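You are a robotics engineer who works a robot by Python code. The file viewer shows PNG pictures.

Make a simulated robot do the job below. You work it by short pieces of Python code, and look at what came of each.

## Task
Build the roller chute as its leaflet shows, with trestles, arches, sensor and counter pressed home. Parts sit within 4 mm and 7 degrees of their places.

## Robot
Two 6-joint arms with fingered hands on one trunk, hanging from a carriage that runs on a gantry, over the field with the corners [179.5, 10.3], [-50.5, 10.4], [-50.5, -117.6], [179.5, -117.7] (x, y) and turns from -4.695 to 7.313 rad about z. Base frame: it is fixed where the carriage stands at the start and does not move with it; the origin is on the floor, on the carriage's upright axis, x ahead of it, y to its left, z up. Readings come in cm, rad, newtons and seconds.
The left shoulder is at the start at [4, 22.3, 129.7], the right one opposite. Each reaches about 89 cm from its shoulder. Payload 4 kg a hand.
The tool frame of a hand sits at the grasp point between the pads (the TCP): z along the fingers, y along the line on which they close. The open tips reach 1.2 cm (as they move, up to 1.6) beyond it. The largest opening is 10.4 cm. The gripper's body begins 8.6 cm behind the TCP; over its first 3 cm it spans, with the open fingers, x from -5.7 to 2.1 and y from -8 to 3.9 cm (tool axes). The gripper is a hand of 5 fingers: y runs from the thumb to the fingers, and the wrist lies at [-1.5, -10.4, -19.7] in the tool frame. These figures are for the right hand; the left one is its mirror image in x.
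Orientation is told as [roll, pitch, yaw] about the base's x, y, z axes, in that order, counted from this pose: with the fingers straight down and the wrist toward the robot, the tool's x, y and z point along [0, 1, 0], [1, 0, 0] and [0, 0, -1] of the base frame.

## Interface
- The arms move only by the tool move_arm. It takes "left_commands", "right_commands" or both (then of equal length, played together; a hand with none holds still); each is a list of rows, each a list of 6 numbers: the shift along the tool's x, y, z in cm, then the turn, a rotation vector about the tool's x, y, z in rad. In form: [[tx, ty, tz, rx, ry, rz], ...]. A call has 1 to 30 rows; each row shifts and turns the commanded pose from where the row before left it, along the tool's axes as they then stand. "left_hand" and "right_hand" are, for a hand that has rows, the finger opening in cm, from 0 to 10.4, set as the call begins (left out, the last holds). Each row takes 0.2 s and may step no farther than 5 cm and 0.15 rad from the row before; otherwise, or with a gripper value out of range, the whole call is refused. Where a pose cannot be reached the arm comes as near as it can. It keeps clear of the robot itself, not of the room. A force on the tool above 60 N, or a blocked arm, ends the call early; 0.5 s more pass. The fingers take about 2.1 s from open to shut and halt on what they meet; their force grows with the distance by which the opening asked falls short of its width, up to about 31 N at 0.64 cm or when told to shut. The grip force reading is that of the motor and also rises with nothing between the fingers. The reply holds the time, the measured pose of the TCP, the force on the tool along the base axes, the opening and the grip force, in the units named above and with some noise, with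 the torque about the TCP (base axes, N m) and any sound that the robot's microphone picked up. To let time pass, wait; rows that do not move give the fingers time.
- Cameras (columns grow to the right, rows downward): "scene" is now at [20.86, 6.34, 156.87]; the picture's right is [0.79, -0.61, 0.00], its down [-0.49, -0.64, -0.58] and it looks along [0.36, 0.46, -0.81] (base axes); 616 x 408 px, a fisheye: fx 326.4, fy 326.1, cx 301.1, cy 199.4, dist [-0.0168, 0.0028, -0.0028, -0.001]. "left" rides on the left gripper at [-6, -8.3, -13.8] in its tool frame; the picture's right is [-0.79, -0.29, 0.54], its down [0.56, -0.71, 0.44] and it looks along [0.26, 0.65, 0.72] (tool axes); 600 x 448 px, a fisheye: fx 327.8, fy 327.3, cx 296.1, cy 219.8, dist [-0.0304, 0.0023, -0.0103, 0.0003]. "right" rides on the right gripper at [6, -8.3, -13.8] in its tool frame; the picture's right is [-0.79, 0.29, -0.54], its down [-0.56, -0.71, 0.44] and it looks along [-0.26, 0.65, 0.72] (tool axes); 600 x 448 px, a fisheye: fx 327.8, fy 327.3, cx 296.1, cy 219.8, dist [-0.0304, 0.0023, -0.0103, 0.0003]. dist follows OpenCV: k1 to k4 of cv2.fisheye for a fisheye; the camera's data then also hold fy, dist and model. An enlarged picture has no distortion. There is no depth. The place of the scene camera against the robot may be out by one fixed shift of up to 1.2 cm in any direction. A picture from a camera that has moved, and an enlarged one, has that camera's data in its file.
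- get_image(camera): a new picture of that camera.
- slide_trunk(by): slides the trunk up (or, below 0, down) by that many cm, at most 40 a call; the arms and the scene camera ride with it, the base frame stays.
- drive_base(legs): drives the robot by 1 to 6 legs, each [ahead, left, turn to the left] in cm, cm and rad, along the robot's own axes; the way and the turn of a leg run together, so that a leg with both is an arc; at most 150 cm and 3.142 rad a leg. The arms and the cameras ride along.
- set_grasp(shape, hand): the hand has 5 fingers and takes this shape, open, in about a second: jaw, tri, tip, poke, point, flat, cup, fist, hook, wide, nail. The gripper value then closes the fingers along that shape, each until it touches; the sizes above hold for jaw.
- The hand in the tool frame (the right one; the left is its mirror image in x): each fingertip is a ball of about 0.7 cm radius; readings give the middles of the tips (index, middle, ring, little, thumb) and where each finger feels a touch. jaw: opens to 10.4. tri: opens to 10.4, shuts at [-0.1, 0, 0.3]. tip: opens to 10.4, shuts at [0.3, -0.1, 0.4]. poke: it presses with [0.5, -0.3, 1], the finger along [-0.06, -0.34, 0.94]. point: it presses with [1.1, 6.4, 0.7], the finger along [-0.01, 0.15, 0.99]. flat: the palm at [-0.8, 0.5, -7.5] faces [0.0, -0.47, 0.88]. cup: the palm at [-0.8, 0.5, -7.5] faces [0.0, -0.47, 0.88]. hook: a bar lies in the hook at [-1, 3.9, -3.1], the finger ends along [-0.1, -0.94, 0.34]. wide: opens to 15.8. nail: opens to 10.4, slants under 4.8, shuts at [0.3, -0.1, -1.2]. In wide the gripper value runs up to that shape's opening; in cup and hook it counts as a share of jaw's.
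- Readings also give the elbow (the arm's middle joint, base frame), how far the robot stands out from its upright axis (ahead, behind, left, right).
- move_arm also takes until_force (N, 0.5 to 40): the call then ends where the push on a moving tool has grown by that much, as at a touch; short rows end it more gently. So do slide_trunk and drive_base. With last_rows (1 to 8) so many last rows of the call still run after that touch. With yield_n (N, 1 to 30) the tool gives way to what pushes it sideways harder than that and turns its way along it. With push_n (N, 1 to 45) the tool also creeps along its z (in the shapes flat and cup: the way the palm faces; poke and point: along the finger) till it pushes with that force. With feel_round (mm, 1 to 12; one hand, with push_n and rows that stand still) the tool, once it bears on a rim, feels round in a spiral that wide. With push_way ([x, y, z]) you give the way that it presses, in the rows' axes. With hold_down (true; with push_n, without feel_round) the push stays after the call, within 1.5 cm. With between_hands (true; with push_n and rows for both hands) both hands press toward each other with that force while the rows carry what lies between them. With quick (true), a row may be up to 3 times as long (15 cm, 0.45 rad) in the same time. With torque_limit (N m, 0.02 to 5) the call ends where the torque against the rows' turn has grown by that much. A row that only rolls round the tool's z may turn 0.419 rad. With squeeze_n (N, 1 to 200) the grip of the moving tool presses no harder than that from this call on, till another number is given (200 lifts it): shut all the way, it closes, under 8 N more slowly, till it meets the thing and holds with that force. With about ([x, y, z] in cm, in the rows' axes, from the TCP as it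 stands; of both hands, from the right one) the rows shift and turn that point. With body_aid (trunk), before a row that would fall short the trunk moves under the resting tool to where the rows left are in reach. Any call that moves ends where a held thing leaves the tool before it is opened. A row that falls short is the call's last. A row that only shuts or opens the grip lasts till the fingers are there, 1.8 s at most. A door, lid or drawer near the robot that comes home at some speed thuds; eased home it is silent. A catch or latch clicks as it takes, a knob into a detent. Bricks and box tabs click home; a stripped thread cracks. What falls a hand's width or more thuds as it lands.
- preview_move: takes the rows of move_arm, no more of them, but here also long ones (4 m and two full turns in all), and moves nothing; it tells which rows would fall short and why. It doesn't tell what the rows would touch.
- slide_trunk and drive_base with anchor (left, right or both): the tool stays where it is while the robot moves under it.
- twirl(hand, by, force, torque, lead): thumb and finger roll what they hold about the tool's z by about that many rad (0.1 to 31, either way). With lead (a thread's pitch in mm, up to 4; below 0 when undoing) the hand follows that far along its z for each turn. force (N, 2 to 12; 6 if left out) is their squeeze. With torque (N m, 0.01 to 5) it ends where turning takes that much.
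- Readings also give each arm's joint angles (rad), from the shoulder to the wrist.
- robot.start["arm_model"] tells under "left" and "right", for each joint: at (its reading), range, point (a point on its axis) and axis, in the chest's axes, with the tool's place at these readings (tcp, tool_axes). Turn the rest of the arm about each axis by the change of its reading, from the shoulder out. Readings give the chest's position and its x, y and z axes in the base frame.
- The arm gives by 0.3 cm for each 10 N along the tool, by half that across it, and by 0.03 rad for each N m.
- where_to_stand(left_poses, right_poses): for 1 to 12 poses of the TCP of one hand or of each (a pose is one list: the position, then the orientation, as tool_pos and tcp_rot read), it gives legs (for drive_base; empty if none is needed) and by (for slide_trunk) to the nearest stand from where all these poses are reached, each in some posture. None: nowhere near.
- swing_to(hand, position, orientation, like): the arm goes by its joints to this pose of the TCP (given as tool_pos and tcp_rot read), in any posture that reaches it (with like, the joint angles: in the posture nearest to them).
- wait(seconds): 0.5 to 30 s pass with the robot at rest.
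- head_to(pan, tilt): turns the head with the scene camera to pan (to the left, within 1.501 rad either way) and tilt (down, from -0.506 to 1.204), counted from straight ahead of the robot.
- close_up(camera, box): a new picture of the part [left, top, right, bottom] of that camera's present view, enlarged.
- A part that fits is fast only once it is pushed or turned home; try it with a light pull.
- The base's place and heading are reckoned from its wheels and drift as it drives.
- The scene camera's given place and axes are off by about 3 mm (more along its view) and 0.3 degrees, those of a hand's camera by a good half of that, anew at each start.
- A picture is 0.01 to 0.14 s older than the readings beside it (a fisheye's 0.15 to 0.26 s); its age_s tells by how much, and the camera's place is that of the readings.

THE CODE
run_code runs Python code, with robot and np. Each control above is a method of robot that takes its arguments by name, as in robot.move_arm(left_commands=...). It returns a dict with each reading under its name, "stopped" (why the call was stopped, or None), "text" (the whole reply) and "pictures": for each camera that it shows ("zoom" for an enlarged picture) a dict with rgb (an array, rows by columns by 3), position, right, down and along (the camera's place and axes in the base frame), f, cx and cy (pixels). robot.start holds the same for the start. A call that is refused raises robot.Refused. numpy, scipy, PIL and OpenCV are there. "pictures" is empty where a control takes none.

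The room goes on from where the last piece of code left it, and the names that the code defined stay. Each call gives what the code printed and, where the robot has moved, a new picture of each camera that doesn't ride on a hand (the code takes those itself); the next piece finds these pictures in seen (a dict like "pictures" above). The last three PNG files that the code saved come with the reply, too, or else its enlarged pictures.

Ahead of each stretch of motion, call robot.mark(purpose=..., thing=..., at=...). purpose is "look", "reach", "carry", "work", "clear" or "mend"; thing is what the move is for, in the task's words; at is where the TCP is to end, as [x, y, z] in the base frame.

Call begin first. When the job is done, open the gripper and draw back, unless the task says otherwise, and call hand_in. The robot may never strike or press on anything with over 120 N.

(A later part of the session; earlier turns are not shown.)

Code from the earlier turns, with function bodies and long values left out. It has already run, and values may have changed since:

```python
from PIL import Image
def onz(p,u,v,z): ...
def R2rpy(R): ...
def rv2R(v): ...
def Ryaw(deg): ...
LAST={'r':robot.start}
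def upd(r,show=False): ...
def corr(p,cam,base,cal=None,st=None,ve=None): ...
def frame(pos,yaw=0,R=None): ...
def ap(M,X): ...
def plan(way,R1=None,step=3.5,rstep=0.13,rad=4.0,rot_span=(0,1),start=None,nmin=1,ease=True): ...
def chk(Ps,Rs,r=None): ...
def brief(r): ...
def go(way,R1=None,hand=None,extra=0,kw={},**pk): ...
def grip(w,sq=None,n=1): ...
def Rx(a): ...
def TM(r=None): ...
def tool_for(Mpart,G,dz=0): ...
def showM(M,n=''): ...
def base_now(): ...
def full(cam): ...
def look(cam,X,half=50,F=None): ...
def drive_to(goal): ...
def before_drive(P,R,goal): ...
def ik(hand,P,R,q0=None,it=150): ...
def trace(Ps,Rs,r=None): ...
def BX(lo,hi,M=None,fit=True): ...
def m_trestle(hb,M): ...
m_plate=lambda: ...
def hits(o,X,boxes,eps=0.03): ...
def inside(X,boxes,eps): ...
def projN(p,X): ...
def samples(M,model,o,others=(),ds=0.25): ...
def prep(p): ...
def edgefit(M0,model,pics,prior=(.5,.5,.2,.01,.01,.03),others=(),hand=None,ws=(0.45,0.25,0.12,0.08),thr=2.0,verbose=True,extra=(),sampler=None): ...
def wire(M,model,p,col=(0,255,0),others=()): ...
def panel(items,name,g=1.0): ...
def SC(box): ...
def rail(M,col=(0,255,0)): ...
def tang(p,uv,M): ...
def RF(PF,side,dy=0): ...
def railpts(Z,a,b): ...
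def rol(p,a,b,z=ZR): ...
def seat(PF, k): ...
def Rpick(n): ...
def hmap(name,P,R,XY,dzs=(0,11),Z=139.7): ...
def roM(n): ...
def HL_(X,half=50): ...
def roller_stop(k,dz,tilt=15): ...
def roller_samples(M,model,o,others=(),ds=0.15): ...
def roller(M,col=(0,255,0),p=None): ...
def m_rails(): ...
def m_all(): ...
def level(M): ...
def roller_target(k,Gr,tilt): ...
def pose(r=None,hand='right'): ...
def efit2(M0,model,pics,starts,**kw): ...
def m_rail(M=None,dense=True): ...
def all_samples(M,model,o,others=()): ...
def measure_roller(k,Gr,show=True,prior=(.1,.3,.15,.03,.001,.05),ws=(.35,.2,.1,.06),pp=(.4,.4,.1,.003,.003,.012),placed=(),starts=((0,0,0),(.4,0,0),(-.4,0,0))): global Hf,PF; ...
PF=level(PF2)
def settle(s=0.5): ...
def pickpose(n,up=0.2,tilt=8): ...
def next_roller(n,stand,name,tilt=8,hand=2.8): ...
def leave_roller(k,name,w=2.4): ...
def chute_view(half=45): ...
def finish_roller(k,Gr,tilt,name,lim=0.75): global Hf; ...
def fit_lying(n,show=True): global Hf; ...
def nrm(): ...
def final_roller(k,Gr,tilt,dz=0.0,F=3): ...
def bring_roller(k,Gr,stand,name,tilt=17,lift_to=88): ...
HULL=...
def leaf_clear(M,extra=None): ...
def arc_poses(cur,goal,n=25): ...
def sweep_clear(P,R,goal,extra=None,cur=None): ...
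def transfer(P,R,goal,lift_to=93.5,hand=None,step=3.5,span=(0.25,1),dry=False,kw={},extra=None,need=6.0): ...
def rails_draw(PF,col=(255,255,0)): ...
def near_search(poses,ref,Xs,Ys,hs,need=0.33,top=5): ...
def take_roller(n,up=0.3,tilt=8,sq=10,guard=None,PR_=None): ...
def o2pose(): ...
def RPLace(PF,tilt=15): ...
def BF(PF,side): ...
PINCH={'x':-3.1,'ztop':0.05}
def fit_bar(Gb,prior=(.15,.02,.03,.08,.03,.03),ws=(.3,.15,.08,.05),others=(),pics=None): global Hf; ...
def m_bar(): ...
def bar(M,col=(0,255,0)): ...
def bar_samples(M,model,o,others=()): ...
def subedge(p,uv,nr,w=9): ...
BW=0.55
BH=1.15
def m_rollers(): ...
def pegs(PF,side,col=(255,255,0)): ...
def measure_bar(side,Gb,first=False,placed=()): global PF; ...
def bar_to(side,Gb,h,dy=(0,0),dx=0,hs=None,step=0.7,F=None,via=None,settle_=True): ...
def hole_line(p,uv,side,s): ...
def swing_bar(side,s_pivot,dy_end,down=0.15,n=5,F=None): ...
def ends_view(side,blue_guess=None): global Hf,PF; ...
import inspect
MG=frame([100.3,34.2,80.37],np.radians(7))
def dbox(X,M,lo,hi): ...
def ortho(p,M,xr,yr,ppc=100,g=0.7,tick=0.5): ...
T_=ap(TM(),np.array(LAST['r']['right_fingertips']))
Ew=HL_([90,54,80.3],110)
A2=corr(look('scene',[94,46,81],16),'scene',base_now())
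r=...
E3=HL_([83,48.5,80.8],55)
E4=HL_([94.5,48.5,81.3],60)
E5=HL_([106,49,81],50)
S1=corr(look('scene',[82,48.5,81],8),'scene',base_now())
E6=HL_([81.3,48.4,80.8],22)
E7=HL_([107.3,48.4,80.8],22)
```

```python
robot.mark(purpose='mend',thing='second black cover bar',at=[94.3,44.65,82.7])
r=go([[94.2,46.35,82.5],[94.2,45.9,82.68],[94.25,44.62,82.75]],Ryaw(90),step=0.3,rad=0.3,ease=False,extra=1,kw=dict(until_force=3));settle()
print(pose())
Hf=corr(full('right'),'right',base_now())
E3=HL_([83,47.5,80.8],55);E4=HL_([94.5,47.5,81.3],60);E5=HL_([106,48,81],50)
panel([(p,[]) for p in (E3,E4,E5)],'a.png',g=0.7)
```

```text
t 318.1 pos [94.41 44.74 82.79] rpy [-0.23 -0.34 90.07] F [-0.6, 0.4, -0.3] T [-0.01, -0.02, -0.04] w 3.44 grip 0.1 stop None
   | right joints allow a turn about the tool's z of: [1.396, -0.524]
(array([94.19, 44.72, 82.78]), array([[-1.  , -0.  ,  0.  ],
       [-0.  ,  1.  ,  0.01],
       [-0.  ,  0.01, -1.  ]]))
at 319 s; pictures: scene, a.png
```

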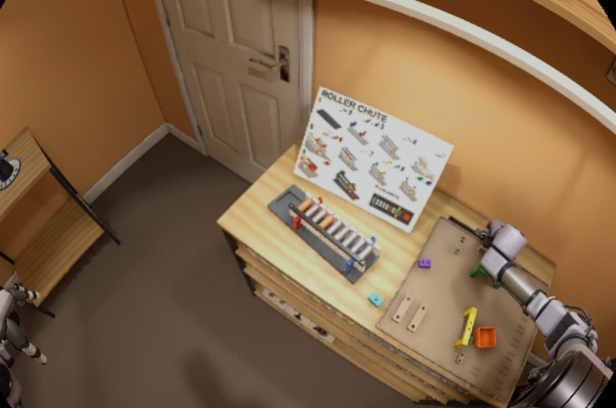

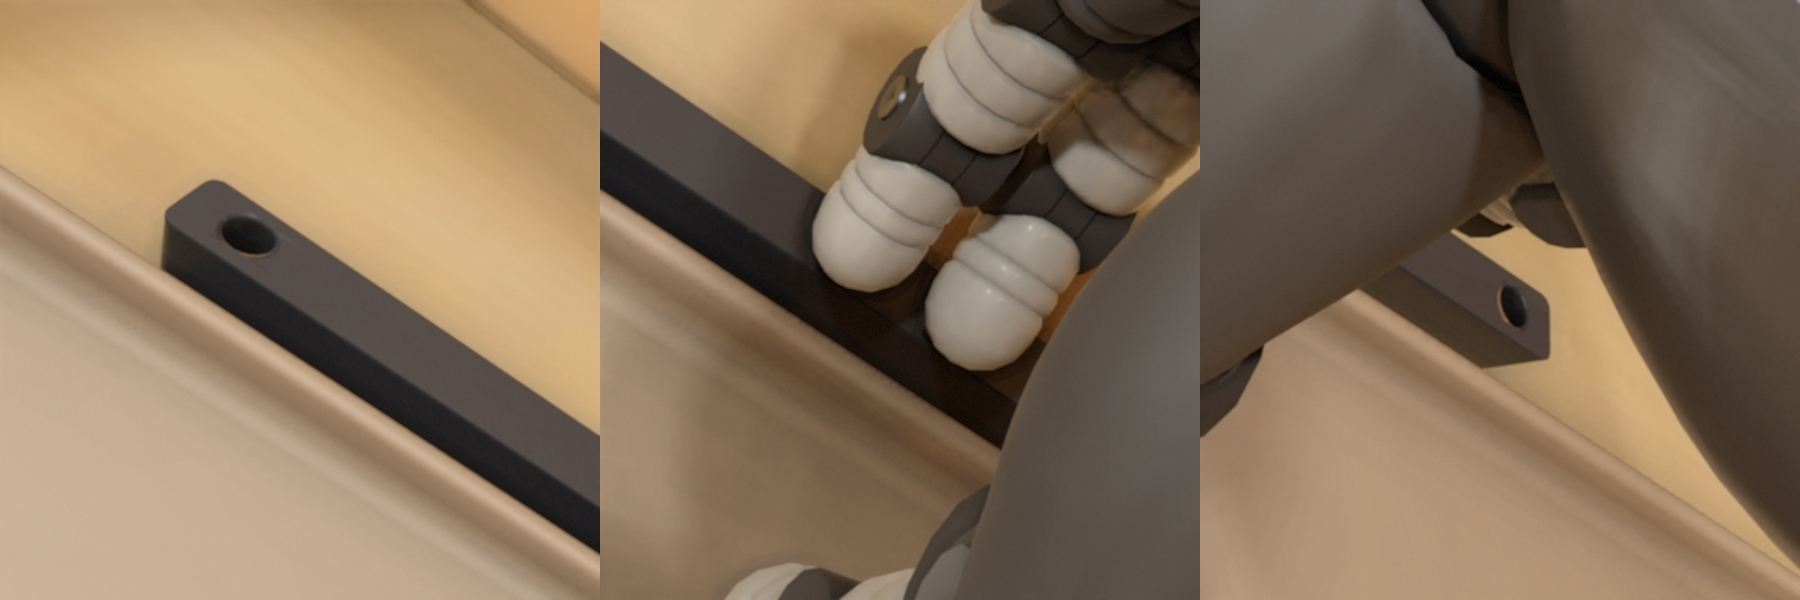

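```python
a=onz(E3,249,236,81.2);b=onz(E5,313,305,81.2);print(a,b,np.linalg.norm(a-b))
print(ap(TM(),np.array(LAST['r']['right_fingertips'])))
```

```text
[81.34 47.64 81.2 ] [107.02  47.68  81.2 ] 25.672828993583455
[[93.34 47.14 82.37]
 [95.17 47.07 82.37]
 [96.76 43.97 88.25]
 [98.32 43.68 88.85]
 [94.24 42.27 82.51]]
at 319 s; pictures: none, as the robot has not moved
```

```python
robot.mark(purpose='work',thing='second black cover bar',at=[90.2,46.5,82.35])
r=upd(robot.move_arm(right_commands=[[0,0.08,0.2,0,0,0],[0,0.05,0.1,0,0,0],[0]*6,[0]*6,[0]*6]+[[0.4,0.15,0,0,0,0]]*5,push_n=3));brief(r)
settle();print(pose())
Hf=corr(full('right'),'right',base_now())
E3=HL_([81,48.3,80.8],55);E4=HL_([92.5,48.3,81.3],60);E5=HL_([104,49,81],50)
panel([(p,[]) for p in (E3,E4,E5)],'a.png',g=0.7)
```

```text
t 321.1 pos [92.26 45.68 82.54] rpy [-0.29 -0.46 90.07] F [0.1, -0.1, 3.3] T [0.06, 0.04, -0.01] w 3.23 grip 0.0 stop None
   | right_touch: [[1.24, 2.6, 1.31], -, -, -, -]
   | right joints allow a turn about the tool's z of: [1.222, -0.524]
(array([92.27, 45.59, 82.51]), array([[-1.  , -0.  ,  0.  ],
       [-0.  ,  1.  ,  0.01],
       [-0.  ,  0.01, -1.  ]]))
at 322 s; pictures: scene, a.png
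```

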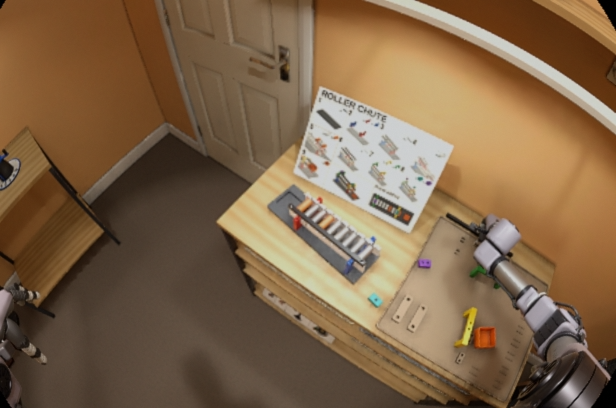

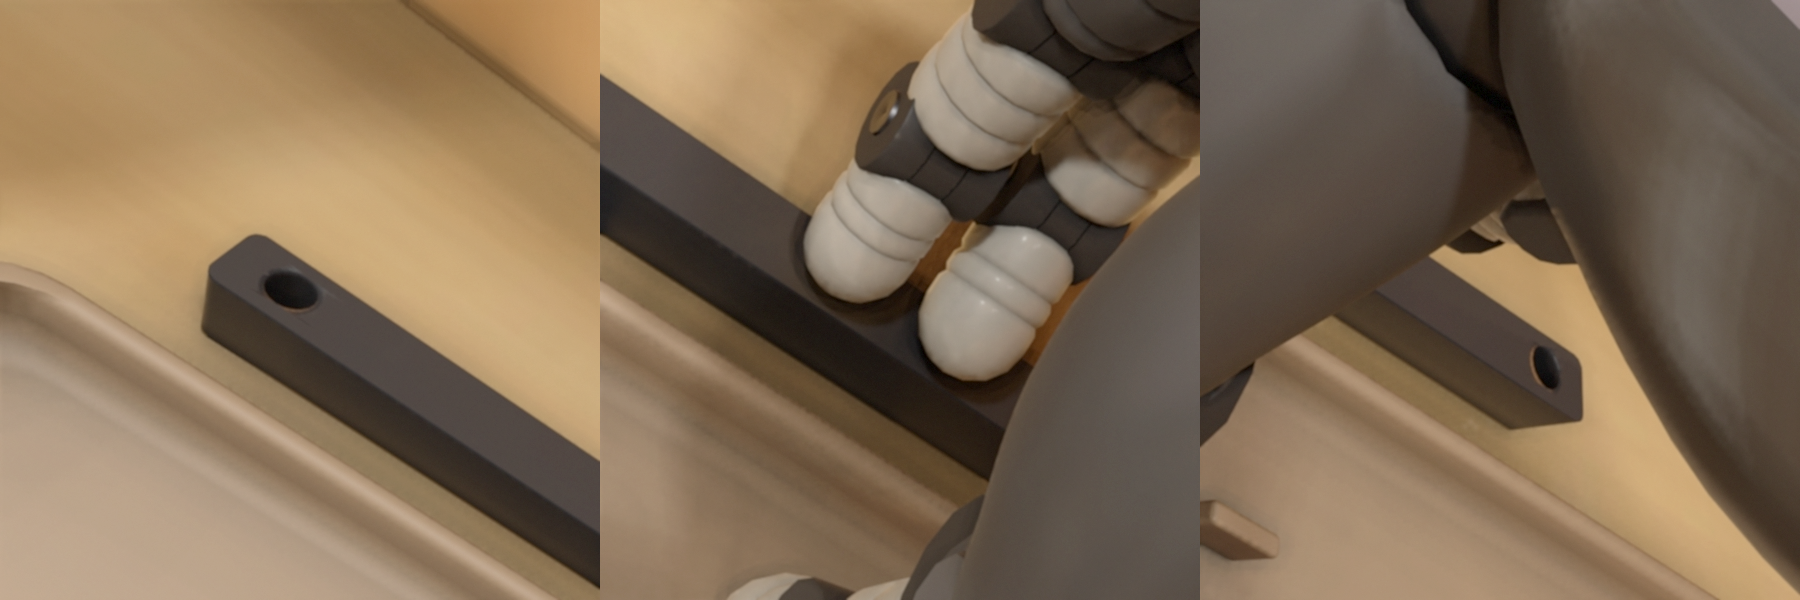

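```python
a=onz(E3,291,290,81.25);b=onz(E5,346,367,81.25);print(a,b,np.linalg.norm(a-b))
r=upd(robot.move_arm(right_commands=[[0]*6]+[[0.45,0.17,0,0,0,0]]*6,push_n=3));brief(r)
settle();print(pose())
Hf=corr(full('right'),'right',base_now())
E3=HL_([78.5,49.3,80.8],55);E4=HL_([90,49.3,81.3],60);E5=HL_([101.5,50,81],50)
panel([(p,[]) for p in (E3,E4,E5)],'a.png',g=0.7)
```

```text
[80.22 48.05 81.25] [105.7   48.02  81.25] 25.48635539351108
t 323.4 pos [89.68 46.6  82.52] rpy [-0.29 -0.4  89.95] F [-0.3, -0.3, 2.4] T [0.07, 0.02, 0.03] w 3.46 grip 0.2 stop None
   | right_touch: [[1.22, 2.54, 1.2], -, -, -, -]
   | right joints allow a turn about the tool's z of: [1.047, -0.524]
(array([89.67, 46.59, 82.42]), array([[-1.  , -0.  ,  0.  ],
       [-0.  ,  1.  ,  0.01],
       [-0.  ,  0.01, -1.  ]]))
at 324 s; pictures: scene, a.png
```

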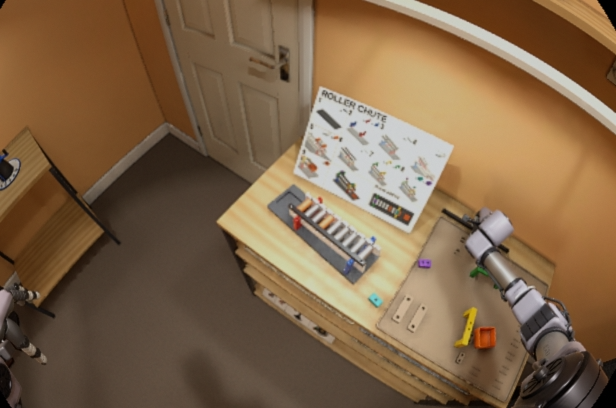

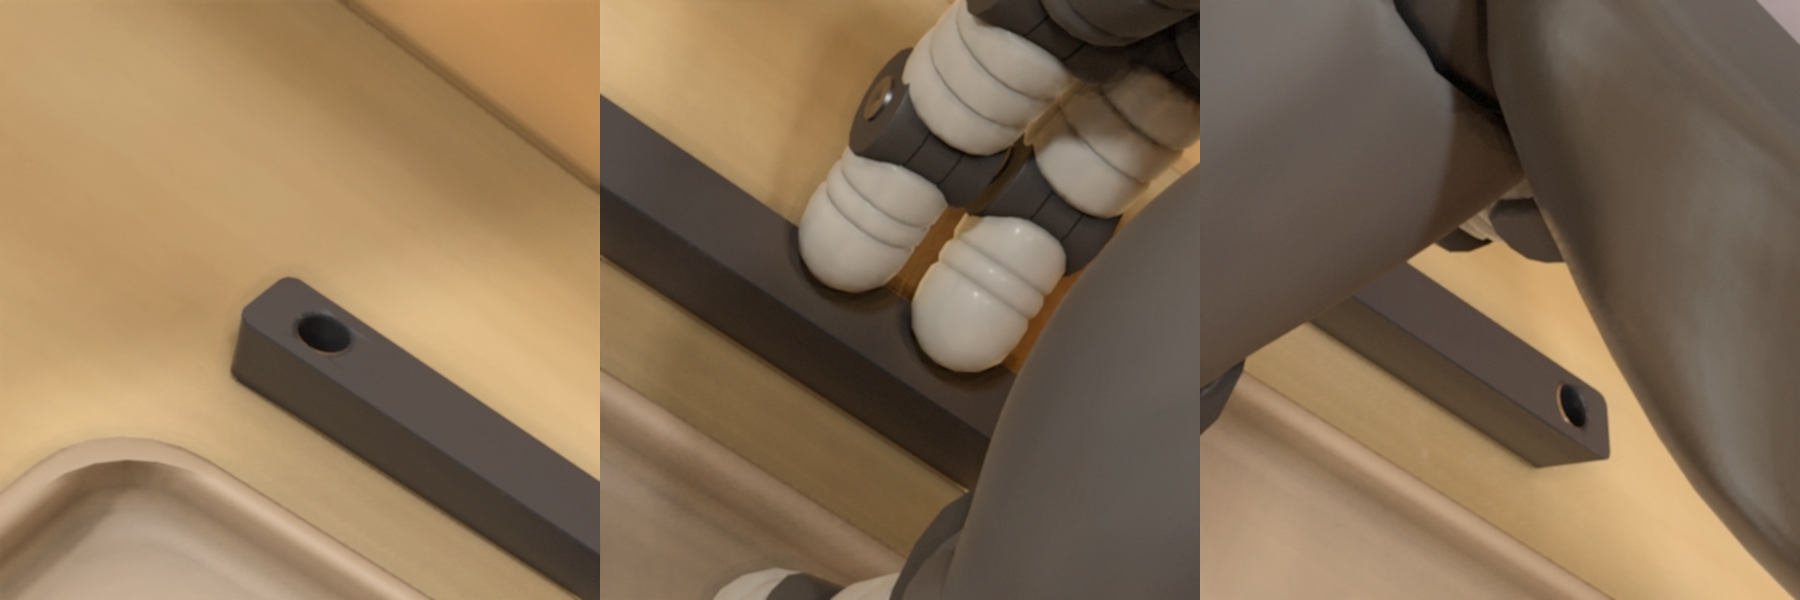

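```python
a=onz(E3,324,333,81.25);b=onz(E5,373,405,81.25);print(a,b,np.linalg.norm(a-b))
print(ap(TM(),np.array(LAST['r']['right_fingertips'])))
M0=frame([(a[0]+b[0])/2,(a[1]+b[1])/2,81.25-BH],np.arctan2(b[1]-a[1],b[0]-a[0]))
Mv=M0@frame([0,-BW,BH],R=rv2R(np.array([np.pi/2,0,0])))
E8=HL_([80.5,48.3,80.8],40)
im1=ortho(E8,Mv,(-14,-9),(-2.5,1),ppc=140,g=0.5,tick=0.2)
im2=ortho(E4,frame([0,0,81.5]),(86,91),(45,50),ppc=98,g=0.6)
Image.fromarray(np.hstack([im1[:490],im2[:490]])).save('a.png')
```

```text
[78.45 48.77 81.25] [103.94  48.7   81.25] 25.484652065462324
[[88.95 49.08 82.1 ]
 [90.65 48.94 82.01]
 [92.25 45.84 87.89]
 [93.8  45.55 88.5 ]
 [89.72 44.14 82.15]]
at 324 s; pictures: a.png
```

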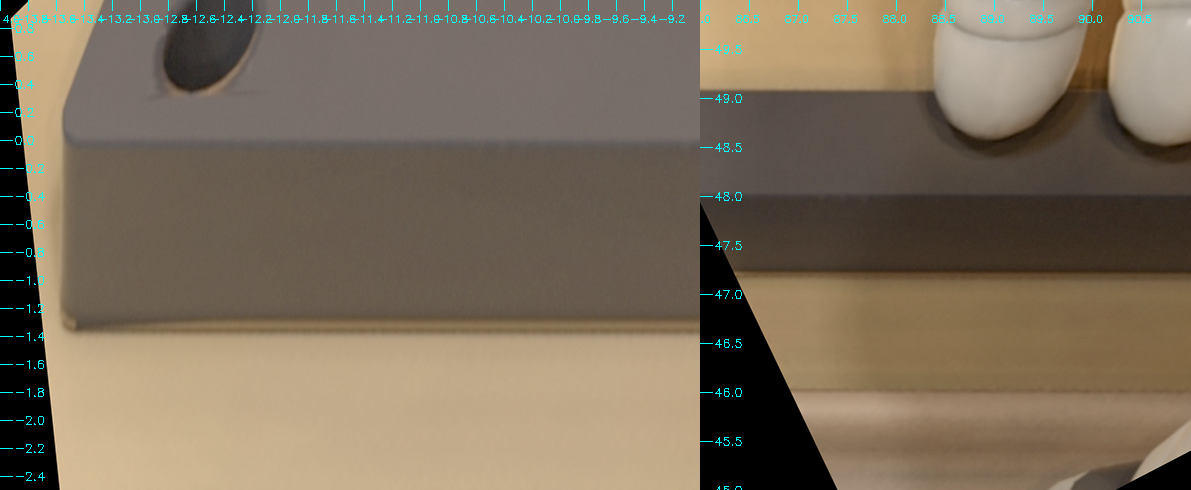

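```python
BH=1.35
r=upd(robot.move_arm(right_commands=[[0,0,-0.3,0,0,0],[0,-0.35,-0.05,0,0,0],[0,-0.33,0.1,0,0,0]]))
r=upd(robot.move_arm(right_commands=[[0,0,0.15,0,0,0],[0]*6,[0]*6,[0]*6]+[[-0.45,0.17,0,0,0,0]]*7,push_n=3));brief(r)
settle();print(pose())
Hf=corr(full('right'),'right',base_now())
E3=HL_([80.5,49.6,80.8],55);E4=HL_([92.5,49.6,81.3],60);E5=HL_([105,50,81],50)
panel([(p,[]) for p in (E3,E4,E5)],'a.png',g=0.7)
```

```text
t 327.9 pos [92.8  47.05 82.4 ] rpy [-0.34 -0.23 89.61] F [-0.8, -0.5, 2.7] T [0.07, 0.01, 0.02] w 3.46 grip 0.0 stop None
   | right_touch: [[1.24, 2.6, 1.2], -, -, -, -]
   | right joints allow a turn about the tool's z of: [1.222, -0.524]
(array([92.8 , 47.08, 82.45]), array([[-1.  ,  0.01,  0.01],
       [ 0.01,  1.  ,  0.  ],
       [-0.01,  0.  , -1.  ]]))
at 329 s; pictures: scene, a.png
```

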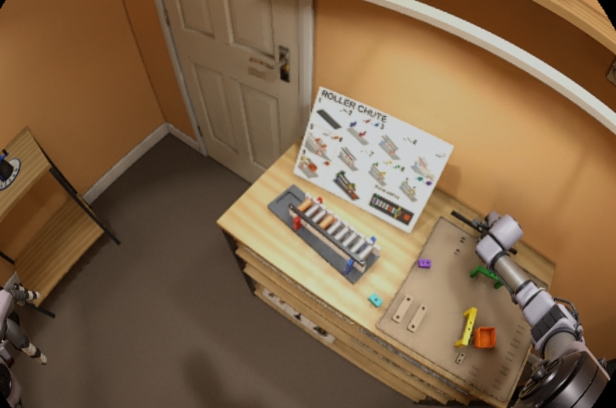

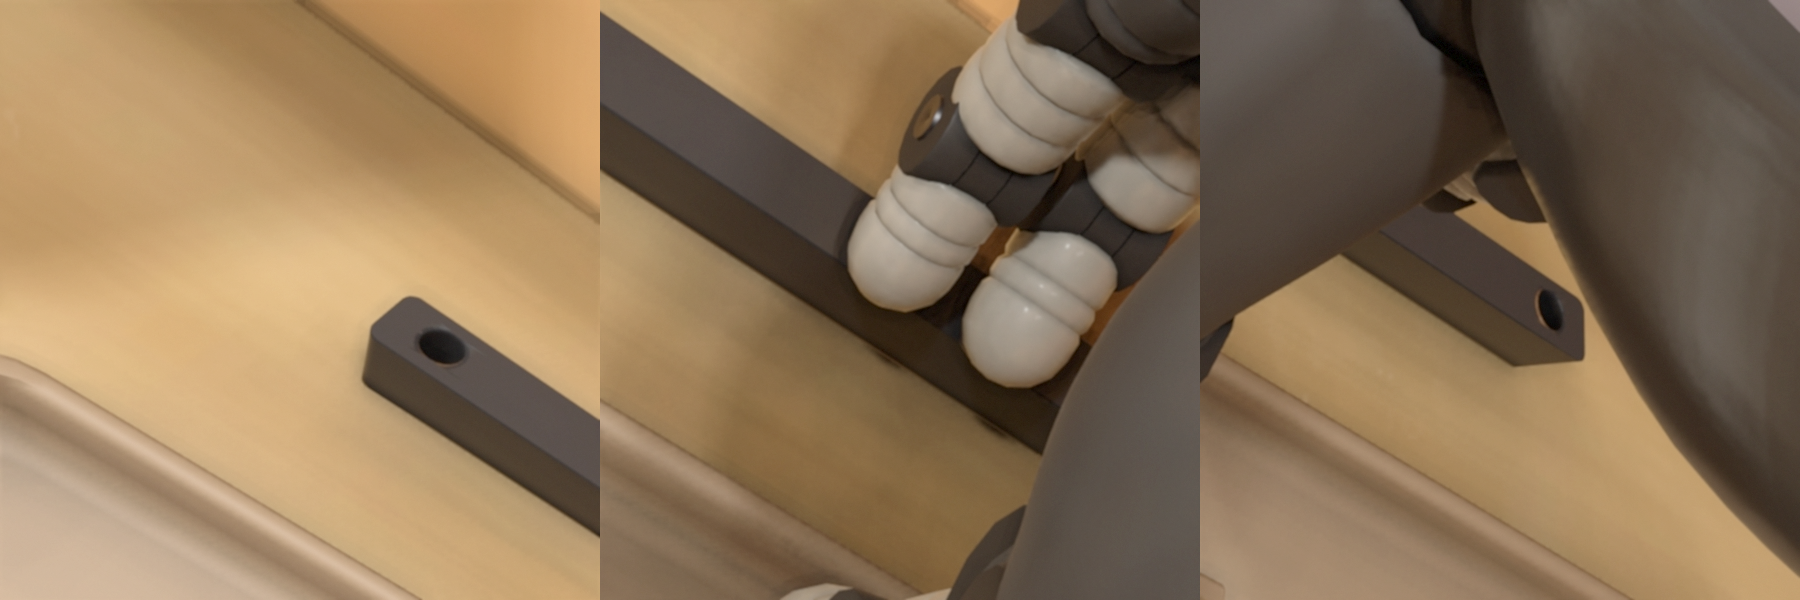

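```python
a=onz(E3,443,346,81.25);b=onz(E5,350,310,81.25);print(a,b,np.linalg.norm(a-b))
Ew=HL_([84,54,80.3],90)
im=ortho(Ew,frame([0,0,79.9]),(78,90),(48,59),ppc=70,g=0.8);Image.fromarray(im).save('a.png')
Sw=corr(look('scene',[84,55,80],14),'scene',base_now())
im2=ortho(Sw,frame([0,0,79.9]),(78,90),(48,59),ppc=70,g=0.8);Image.fromarray(np.hstack([im,im2])).save('a.png')
print(HULL)
```

```text
[81.56 50.1  81.25] [107.03  49.96  81.25] 25.47456275396632
[[ -6.2   3.    1. ]
 [ -6.2   4.8  -0.8]
 [ -6.2   6.8  -3. ]
 [ -6.2   7.4  -6. ]
 [ -6.2   5.5 -10. ]
 [ -6.2   2.  -14. ]
 [ -6.2  -3.    1. ]
 [ -6.2  -6.8  -4. ]
 [  2.6   3.    1. ]
 [  2.6   4.8  -0.8]
 [  2.6   6.8  -3. ]
 [  2.6   7.4  -6. ]
 [  2.6   5.5 -10. ]
 [  2.6   2.  -14. ]
 [  2.6  -3.    1. ]
 [  2.6  -6.8  -4. ]]
at 329 s; pictures: a.png
```

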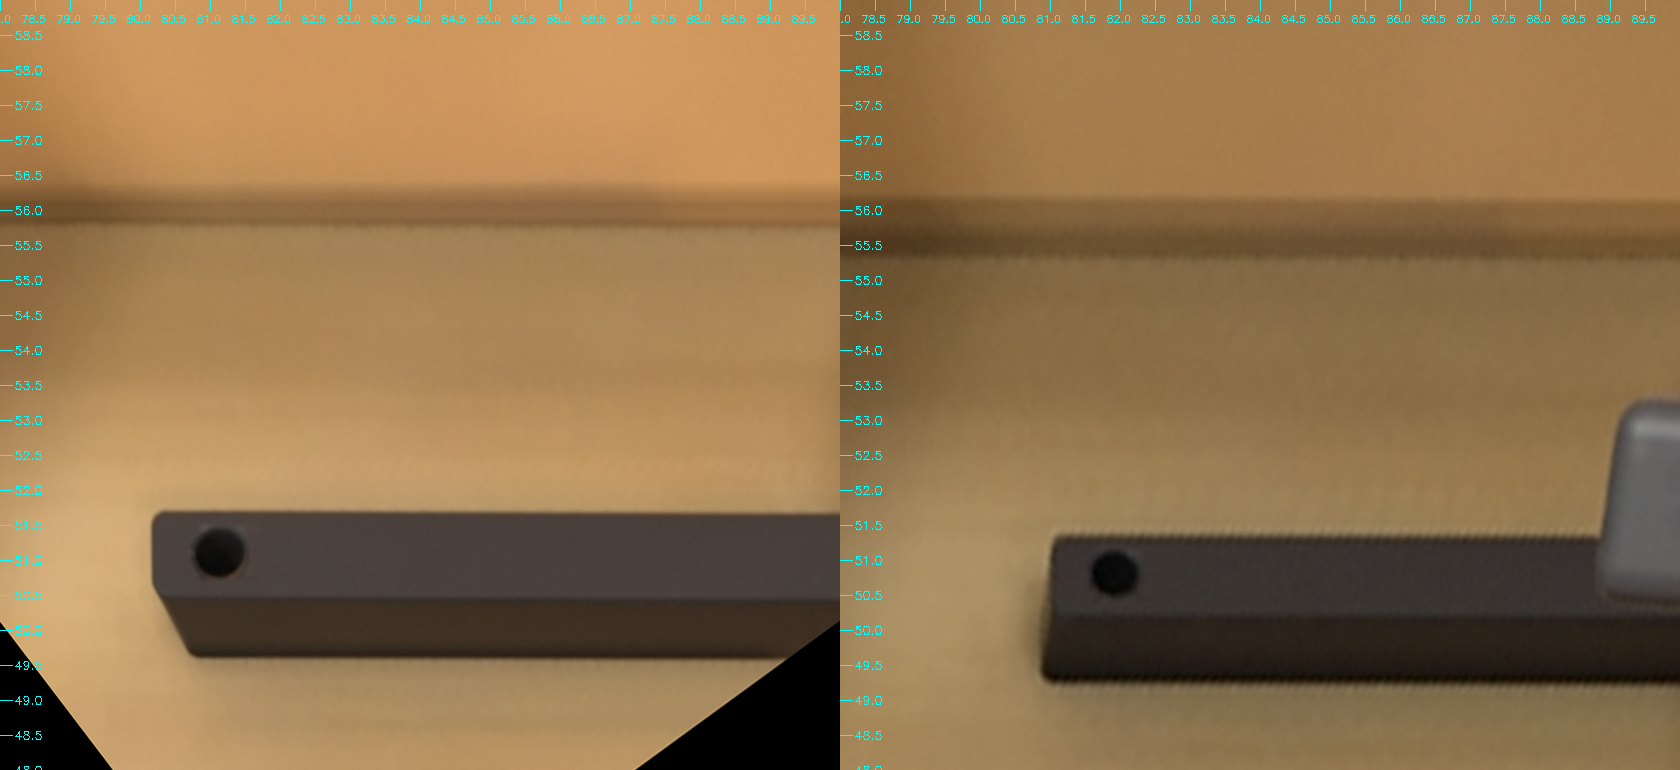

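```python
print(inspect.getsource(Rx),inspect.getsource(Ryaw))
Rg=Ryaw(89.7)@Rx(-5);print('knuckle',Rg@[0,5.5,-6],'wrist',Rg@[-1.5,-10.4,-19.7])
assert 4.8<(Rg@[0,5.5,-6])[1]<5.1
robot.mark(purpose='reach',thing='second black cover bar',at=[94.3,50.0,81.25])
r=go([[92.9,47.2,83.3],[94.3,50.0,83.2],[94.3,50.0,82.7]],Rg,hand=1.6,step=0.9,rad=0.6,extra=1,kw=dict(until_force=3));settle()
print(pose(),ap(TM(),np.array(LAST['r']['right_fingertips'])))
Hf=corr(full('right'),'right',base_now())
E3=HL_([81.5,50,80.8],55);E4=HL_([94.3,50,81.3],60);E5=HL_([107,50,81],50)
MB2=frame([94.3,50.03,79.9],np.radians(-0.3))
panel([(p,bar(MB2)) for p in (E3,E4,E5)],'a.png',g=0.7)
```

```text
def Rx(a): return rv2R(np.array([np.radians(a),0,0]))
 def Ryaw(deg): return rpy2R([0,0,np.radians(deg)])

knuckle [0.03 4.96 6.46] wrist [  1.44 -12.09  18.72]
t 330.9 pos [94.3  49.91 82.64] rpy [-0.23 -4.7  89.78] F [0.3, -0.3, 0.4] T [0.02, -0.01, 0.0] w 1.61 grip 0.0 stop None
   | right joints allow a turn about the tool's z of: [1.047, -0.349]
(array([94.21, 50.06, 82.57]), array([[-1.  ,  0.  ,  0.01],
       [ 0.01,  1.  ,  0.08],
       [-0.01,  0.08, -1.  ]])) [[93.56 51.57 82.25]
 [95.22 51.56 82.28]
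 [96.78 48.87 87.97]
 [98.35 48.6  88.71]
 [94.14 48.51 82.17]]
at 331 s; pictures: scene, a.png
```

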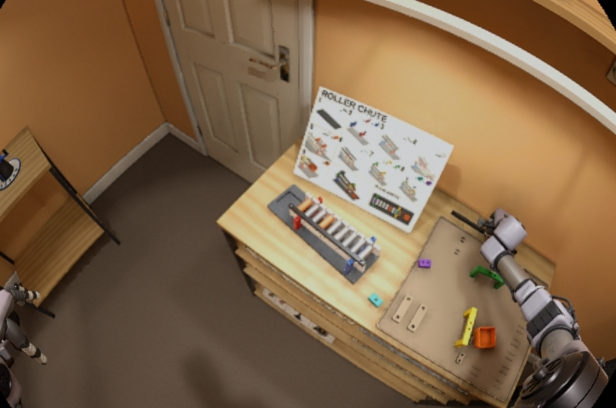

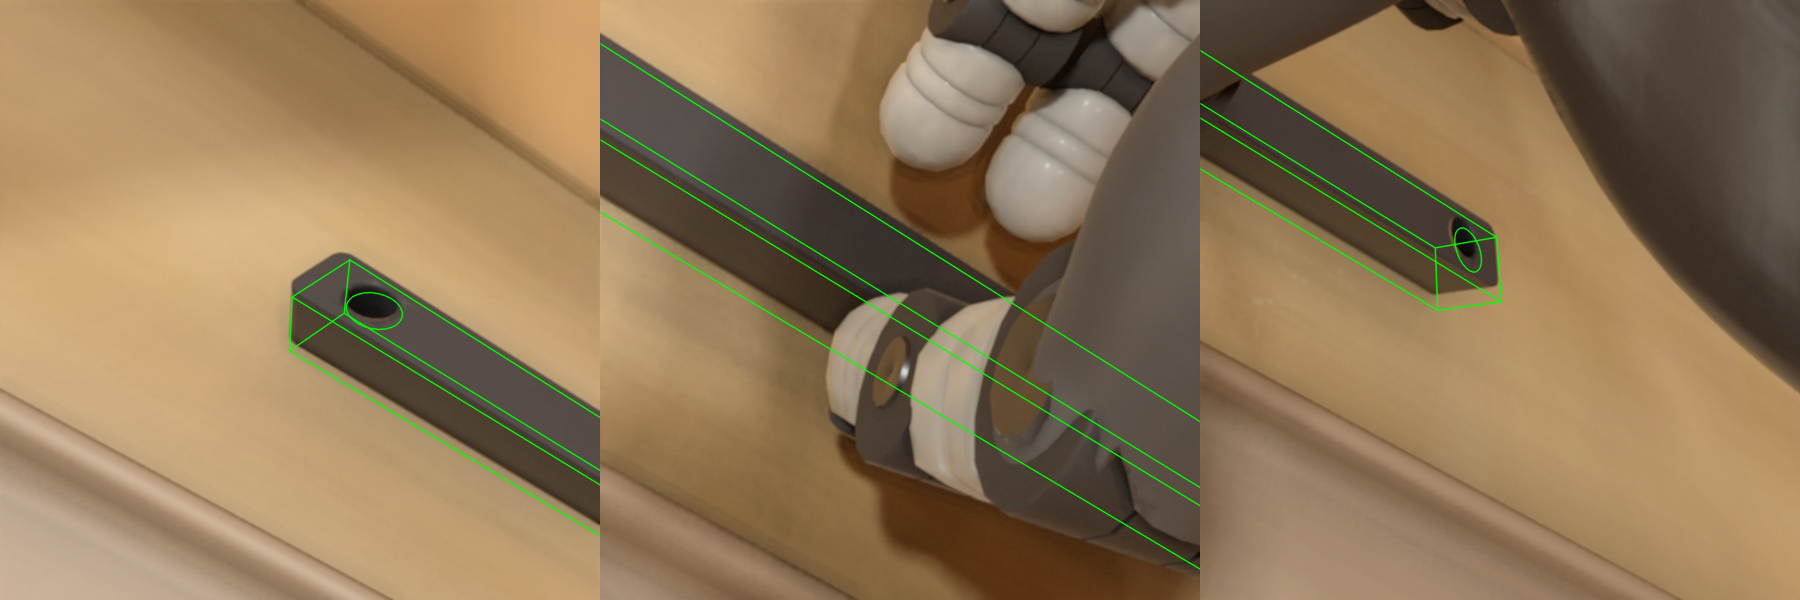

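```python
r=go([[94.25,50.13,81.25]],Rg,step=0.5,ease=False,extra=1,kw=dict(until_force=2.5))
r=grip(0,sq=12);settle()
print(pose())
PINCH.clear();PINCH.update(x=0.0,ztop=0.0,ys=[])
Gb=np.linalg.inv(TM())@frame([94.3,50.1,79.9],np.radians(-0.3));showM(Gb)
Hf=corr(full('right'),'right',base_now())
E3=HL_([81.5,50,80.8],55);E4=HL_([94.3,50,81.3],60);E5=HL_([107,50,81],50)
panel([(p,bar(TM()@Gb)) for p in (E3,E4,E5)],'a.png',g=0.7)
```

```text
t 332.9 pos [94.25 50.16 81.49] rpy [-0.17 -5.1  89.67] F [-1.1, -0.5, -0.6] T [-0.02, 0.02, 0.0] w 1.61 grip 0.1 stop stopped in row 4 (right hand): the force on the tool changed by as much as was asked; the commanded pose now lies on the row's line, as far along as the tool got
   | right joints allow a turn about the tool's z of: [1.047, -0.349]
   | stopped in row 4 (right hand): the force on the tool changed by as much as was asked; the commanded pose now lies on the row's line, as far along as the tool got
t 334.2 pos [94.25 50.14 81.47] rpy [-0.17 -5.1  89.67] F [-0.3, 1.3, -0.4] T [0.0, -0.01, -0.01] w 0.8 grip 11.6 stop None
   | right_mean force: [0.09, -0.4, 0.08]
   | right_touch: [[0.61, 0.73, 0.28], [-1.04, 0.57, 0.31], -, -, [0.04, -0.39, 0.26]]
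   | right joints allow a turn about the tool's z of: [1.047, -0.349]
tips [[0.69, 1.1, 0.42], [-0.98, 1.07, 0.35], [-2.55, -0.77, -6.04], [-4.25, -0.95, -6.6], [-0.06, -0.92, 0.28]]
(array([94.28, 50.01, 81.32]), array([[-1.  ,  0.01,  0.  ],
       [ 0.01,  1.  ,  0.09],
       [-0.  ,  0.09, -1.  ]]))
 [-0.02 -0.04  1.42] rpy [174.94  -0.08 179.94]
at 335 s; pictures: scene, a.png
```

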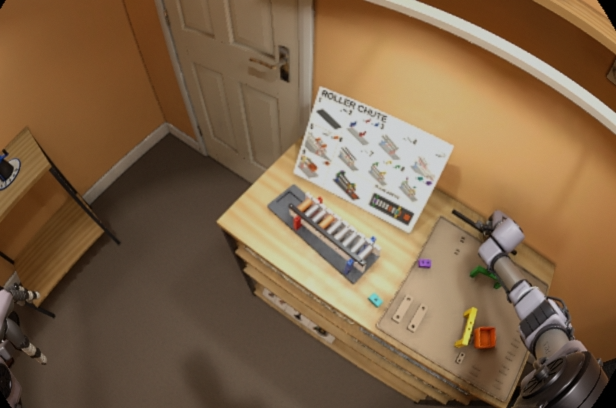

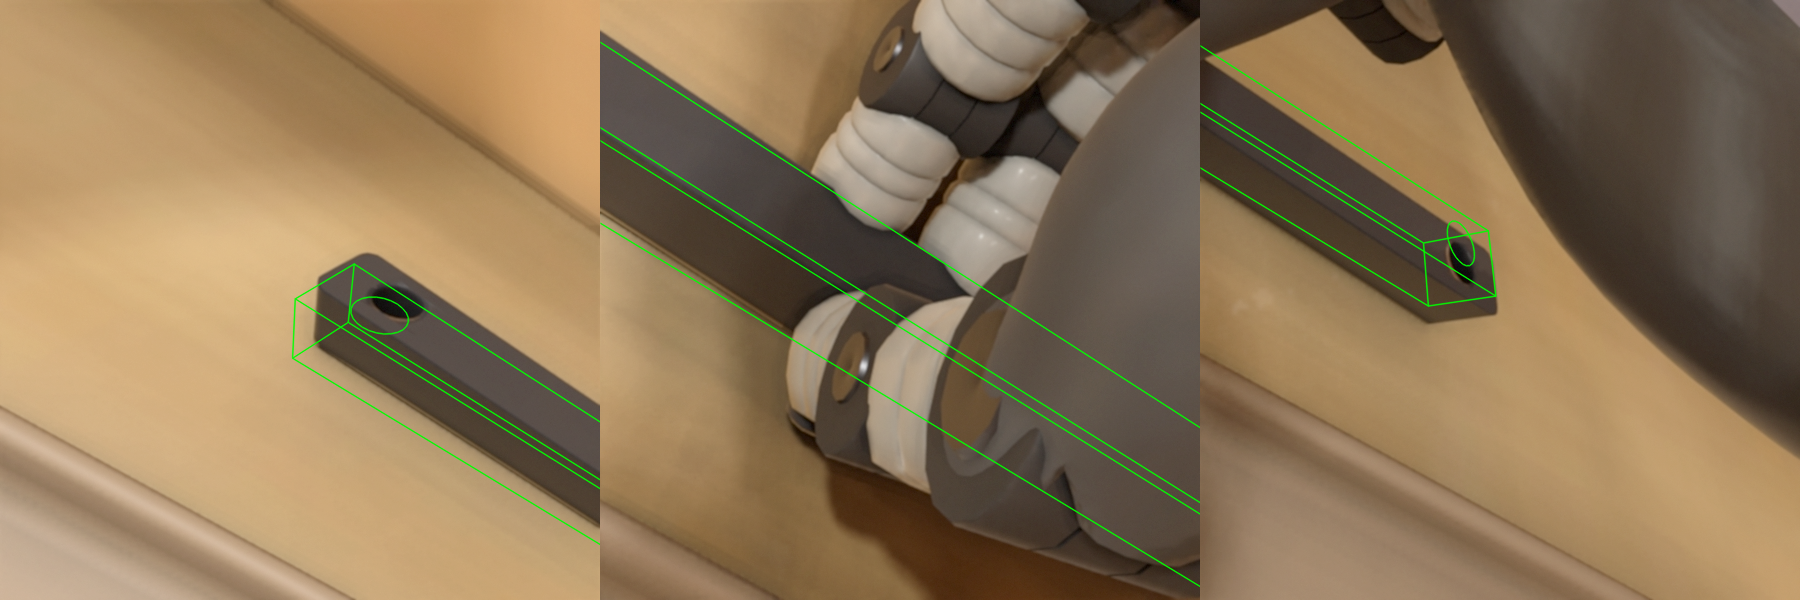

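```python
robot.mark(purpose='carry',thing='second black cover bar',at=[54.4,21.7,89.8])
P,R=pose()
r=go([P+[0,-0.2,3.0],P+[-1.5,-3,6.0]],Ryaw(89.7)@Rx(-4),step=1.5,rad=1.5);settle()
print(LAST['r']['text'].split('right_width')[1][:400])
PINCH['ztop']=0.05
Gb,M,Z=fit_bar(Gb,prior=(.2,.03,.1,.1,.04,.04),ws=(.45,.3,.15,.08,.05))
panel([(p,bar(M)) for p in Z],'a.png',g=0.7)
```

```text
t 336.6 pos [92.77 47.03 87.48] rpy [ 0.   -4.07 89.67] F [-0.6, -1.2, 0.3] T [0.02, -0.01, 0.01] w 0.81 grip 12.4 stop None
   | right_touch: [[0.77, 0.72, 0.27], [-0.96, 0.6, 0.31], -, -, [0.07, -0.43, 0.32]]
   | right joints allow a turn about the tool's z of: [1.571, -0.524]
: 0.81
right_finger_force: 11.6
right_shape: tri
right_fingertips: [[0.69, 1.1, 0.42], [-1.01, 1.13, 0.33], [-2.66, -0.45, -6.47], [-4.28, -0.79, -7.04], [-0.06, -0.92, 0.28]]
right_touch: [[0.63, 0.7, 0.27], [-1.03, 0.6, 0.29], -, -, [-0.01, -0.4, 0.31]]
right_joint angles: [-0.41, 0.929, 0.0, 1.328, 0.162, -0.75, 1.496]
right_elbow: [112.31, 13.06, 119.7]
trunk travel left (down, up): [-73.1, 6.
edgefit n 244 med 0.009 inl 0.98 shift [-0.07  0.05 -0.05] deg [ 2.49 -0.37 -1.88]
bar in tool [0.04 0.07 1.45] rpy [ 177.43    0.41 -178.22]
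pinch [0.05 0.11 0.4 ]
at 337 s; pictures: scene, a.png
```

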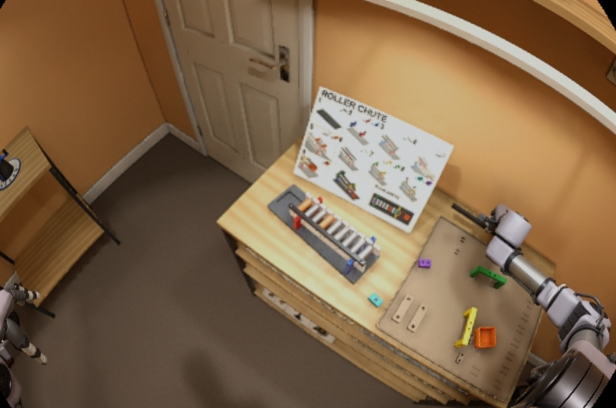

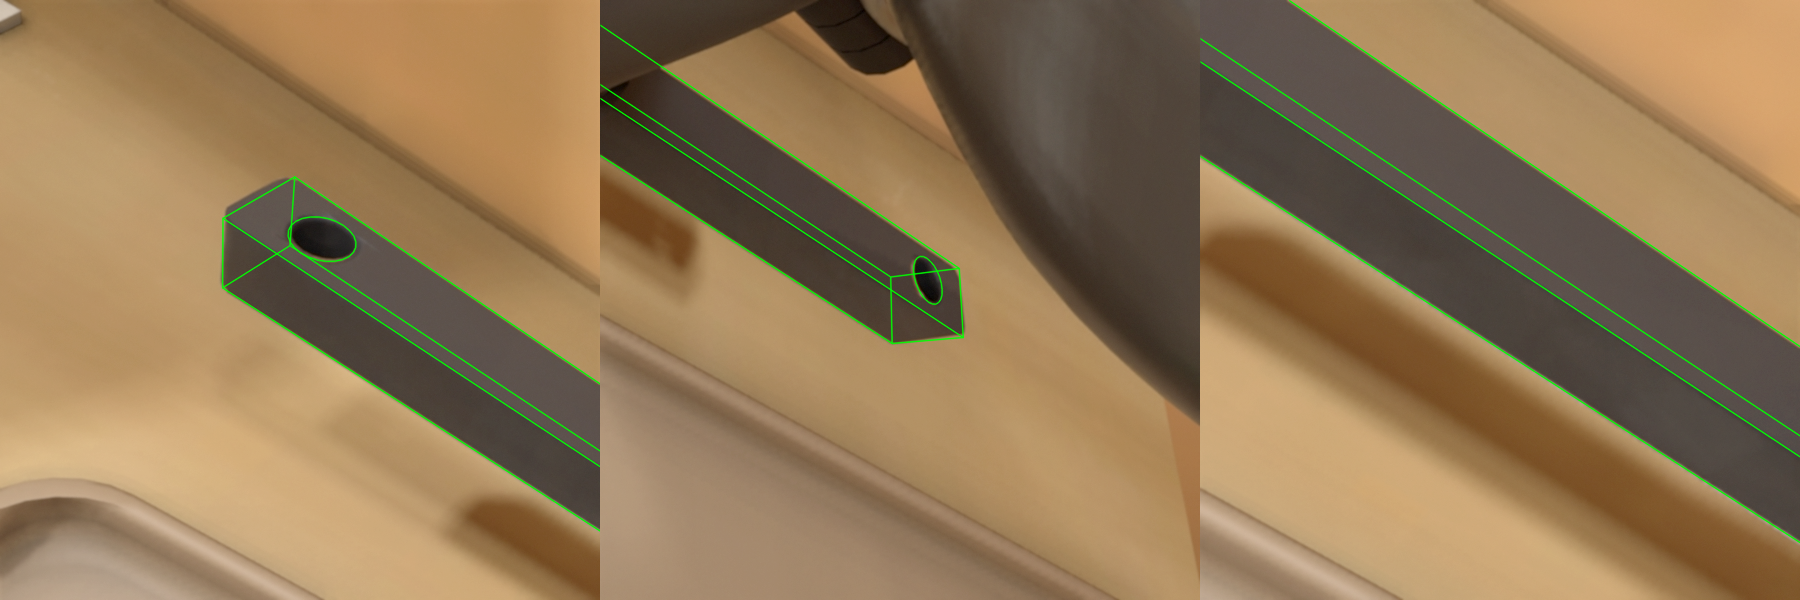

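```python
BL=13.62
print((np.linalg.inv(BF(PF,1))@seat(PF,5))[:3,3])
Zs=[corr(look('scene',ap(PF,(x,0,5)),22),'scene',base_now()) for x in(-9,0,9)]
oth=[(BF(PF,-1),m_bar()[0])]
PFs=level(efit2(PF,m_all()+m_rollers(),Zs,((0,0,0),(.4,0,0),(-.4,0,0),(0,.4,0),(0,-.4,0)),prior=(.5,.5,.03,.003,.003,.015),ws=(.4,.25,.12,.08),others=oth,sampler=all_samples));showM(PF);showM(PFs)
panel([(p,wire(PFs,m_all(),p,others=oth)+bar(BF(PFs,-1),(255,0,255))) for p in Zs],'a.png',g=0.8)
Pt,Rt=tool_for(BF(PFs,1)@frame([0,0,3.0]),Gb);print(Pt,np.degrees(R2rpy(Rt)))
way=[[88,30,92.5],[78,22,94],Pt+[3,0,1.2],Pt]
rows,Ps,Rs=plan(way,Rt,step=3.2,rot_span=(0.1,0.9),rad=6);print(len(rows),chk(Ps,Rs))
ex=ap(Gb,[(s*13.6,0,z) for s in(1,-1,-.5,.5,0) for z in(0,1.35)])
for p,R in zip(Ps,Rs):
    M_=frame(p,R=R);X=ap(M_,ex);print(p,round(leaf_clear(M_,ex),1),X[0],X[2],round(dbox(X,MG,(-5.3,-.8,0),(5.3,.8,5.2)),1),round(dbox(ap(M_@Gb,[(x,0,0) for x in np.linspace(-13.6,13.6,30)]),RF(PFs,0),(-13.7,-5.3,0),(13.7,5.3,4.7)),1))
```

```text
[ 0.   -3.22 -0.93]
efit2 inliers 417 shift [ 0.01 -0.15  0.07]
 [54.02 18.55 81.43] rpy [ 0.    0.   -8.62]
 [53.98 18.43 81.51] rpy [ 0.    0.   -8.83]
[53.71 21.6  92.82] [-5.66 -2.38 83.21]
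19 {'margin': np.float64(0.31), 'err': np.float64(0.01), 'dq': np.float64(0.16), 'q': array([ 0.44, -0.09,  0.  ,  1.17, -0.77, -1.5 ,  1.27])}
[92.24 45.46 87.98] 6.6 [105.79  45.11  86.57] [78.61 46.15 86.49] 9.5 26.7
[91.45 42.57 88.82] 5.8 [105.    42.22  87.42] [77.82 43.26 87.33] 6.9 23.7
[90.66 39.69 89.67] 5.0 [104.21  39.25  88.33] [77.04 40.46 88.11] 4.6 20.9
[89.87 36.8  90.51] 4.6 [103.42  36.25  89.27] [76.27 37.68 88.85] 3.8 18.0
[88.99 33.94 91.34] 5.6 [102.55  33.27  90.2 ] [75.41 34.92 89.58] 4.5 15.2
[87.69 31.22 92.07] 7.3 [101.25  30.43  91.03] [74.13 32.31 90.22] 5.6 12.4
[85.91 28.75 92.68] 9.2 [99.47 27.85 91.73] [72.37 29.95 90.73] 7.8 9.5
[83.72 26.59 93.14] 11.0 [97.28 25.58 92.29] [70.21 27.9  91.09] 10.0 6.7
[81.27 24.72 93.49] 12.6 [94.82 23.59 92.74] [67.78 26.14 91.34] 11.6 4.4
[78.54 23.26 93.76] 13.1 [92.09 22.01 93.11] [65.08 24.78 91.52] 13.5 2.8
[75.59 22.31 93.93] 13.1 [89.14 20.95 93.38] [62.16 23.94 91.59] 15.4 1.7
[72.51 21.91 94.  ] 13.2 [86.05 20.44 93.55] [59.11 23.65 91.56] 17.3 1.4
[69.4  21.84 94.01] 13.1 [82.93 20.25 93.65] [56.04 23.68 91.47] 19.3 1.4
[66.3  21.78 94.01] 13.0 [79.81 20.08 93.75] [52.96 23.73 91.37] 21.5 1.5
[63.19 21.72 94.01] 12.8 [76.69 19.91 93.85] [49.89 23.78 91.28] 24.0 1.8
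[60.08 21.67 93.97] 12.6 [73.57 19.74 93.91] [46.82 23.83 91.14] 26.5 2.1
[56.98 21.62 93.75] 12.4 [70.46 19.66 93.72] [43.73 23.81 90.89] 29.1 2.2
[54.72 21.6  93.22] 12.0 [68.2  19.64 93.19] [41.47 23.8  90.36] 30.9 1.9
[53.71 21.6  92.82] 11.8 [67.19 19.64 92.79] [40.46 23.8  89.95] 31.7 1.6
at 337 s; pictures: a.png
```

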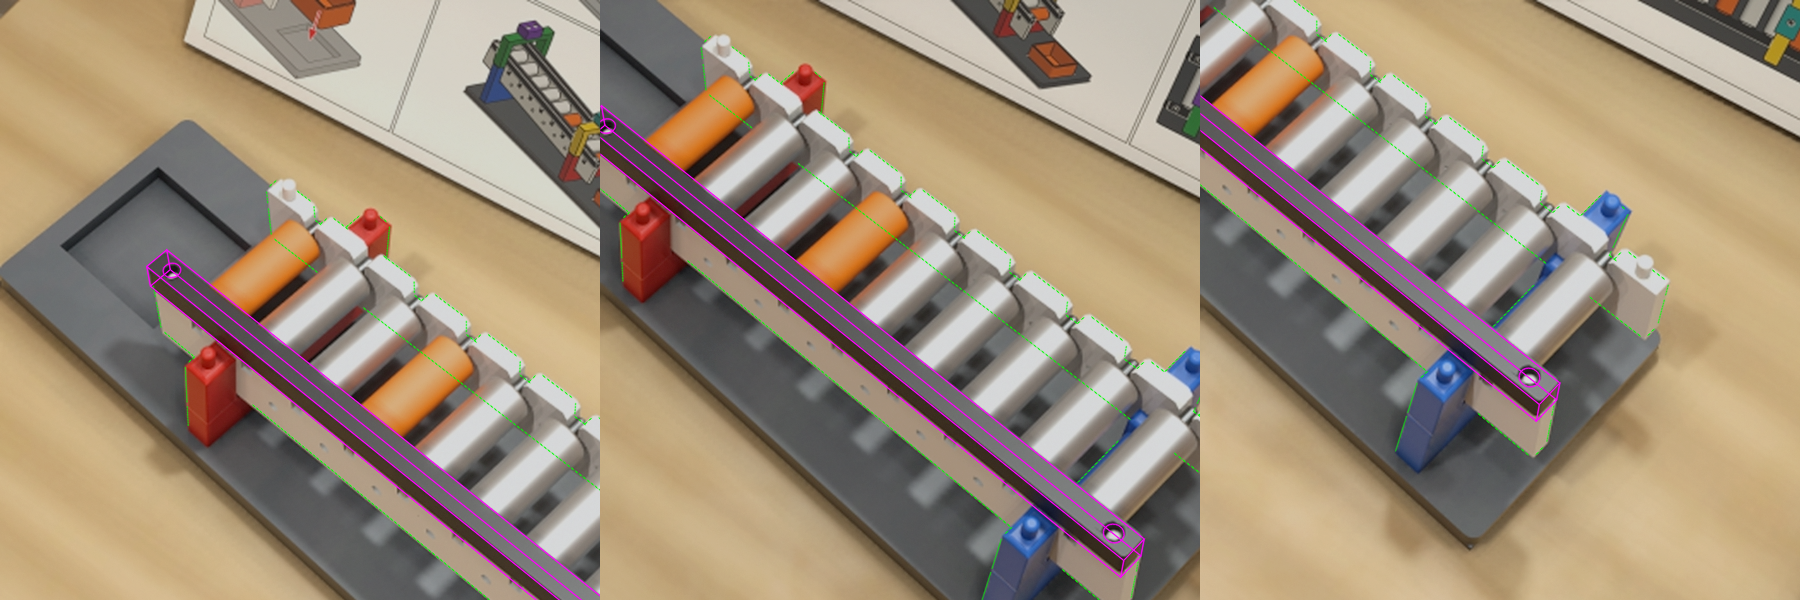

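```python
PF=PFs
way=[[90.5,29,93],[78,22,94.9],Pt+[4,0,1.5],Pt]
rows,Ps,Rs=plan(way,Rt,step=3.0,rot_span=(0.2,0.95),rad=6);c=chk(Ps,Rs);print(len(rows),c,min(leaf_clear(frame(p,R=R),ex) for p,R in zip(Ps,Rs)))
r=go(way,Rt,step=3.0,rot_span=(0.2,0.95),rad=6);settle()
PINCH['ztop']=0.1
Gb,M,Ze=measure_bar(1,Gb,first=True,placed=(-1,))
```

```text
21 {'margin': np.float64(0.23), 'err': np.float64(0.01), 'dq': np.float64(0.2), 'q': array([ 0.44, -0.09,  0.  ,  1.17, -0.77, -1.5 ,  1.27])} 6.090228250735645
t 341.8 pos [53.99 21.69 92.62] rpy [-5.61 -2.64 83.31] F [0.4, 0.3, 0.2] T [-0.01, 0.0, 0.04] w 0.83 grip 12.6 stop None
   | right_touch: [[0.6, 0.63, 0.28], [-1.03, 0.59, 0.22], -, -, [-0.07, -0.5, 0.28]]
   | right joints allow a turn about the tool's z of: [1.047, -2.967]
edgefit n 196 med 0.014 inl 0.97 shift [-0.03 -0.   -0.07] deg [ 1.89 -1.09  1.21]
bar in tool [0.04 0.02 1.52] rpy [ 179.3     1.46 -179.45]
pinch [0.07 0.03 0.47]
efit2 inliers 103 shift [-0.11  0.02 -0.13]
plate [53.88 18.48 81.38] rpy [ 0.    0.   -8.84]
holes vs pegs (x,y,height of underside) [[ 0.2  -0.37  2.42]
 [ 0.19  0.15  2.88]] roll 2.1
at 342 s; pictures: scene, a.png
```

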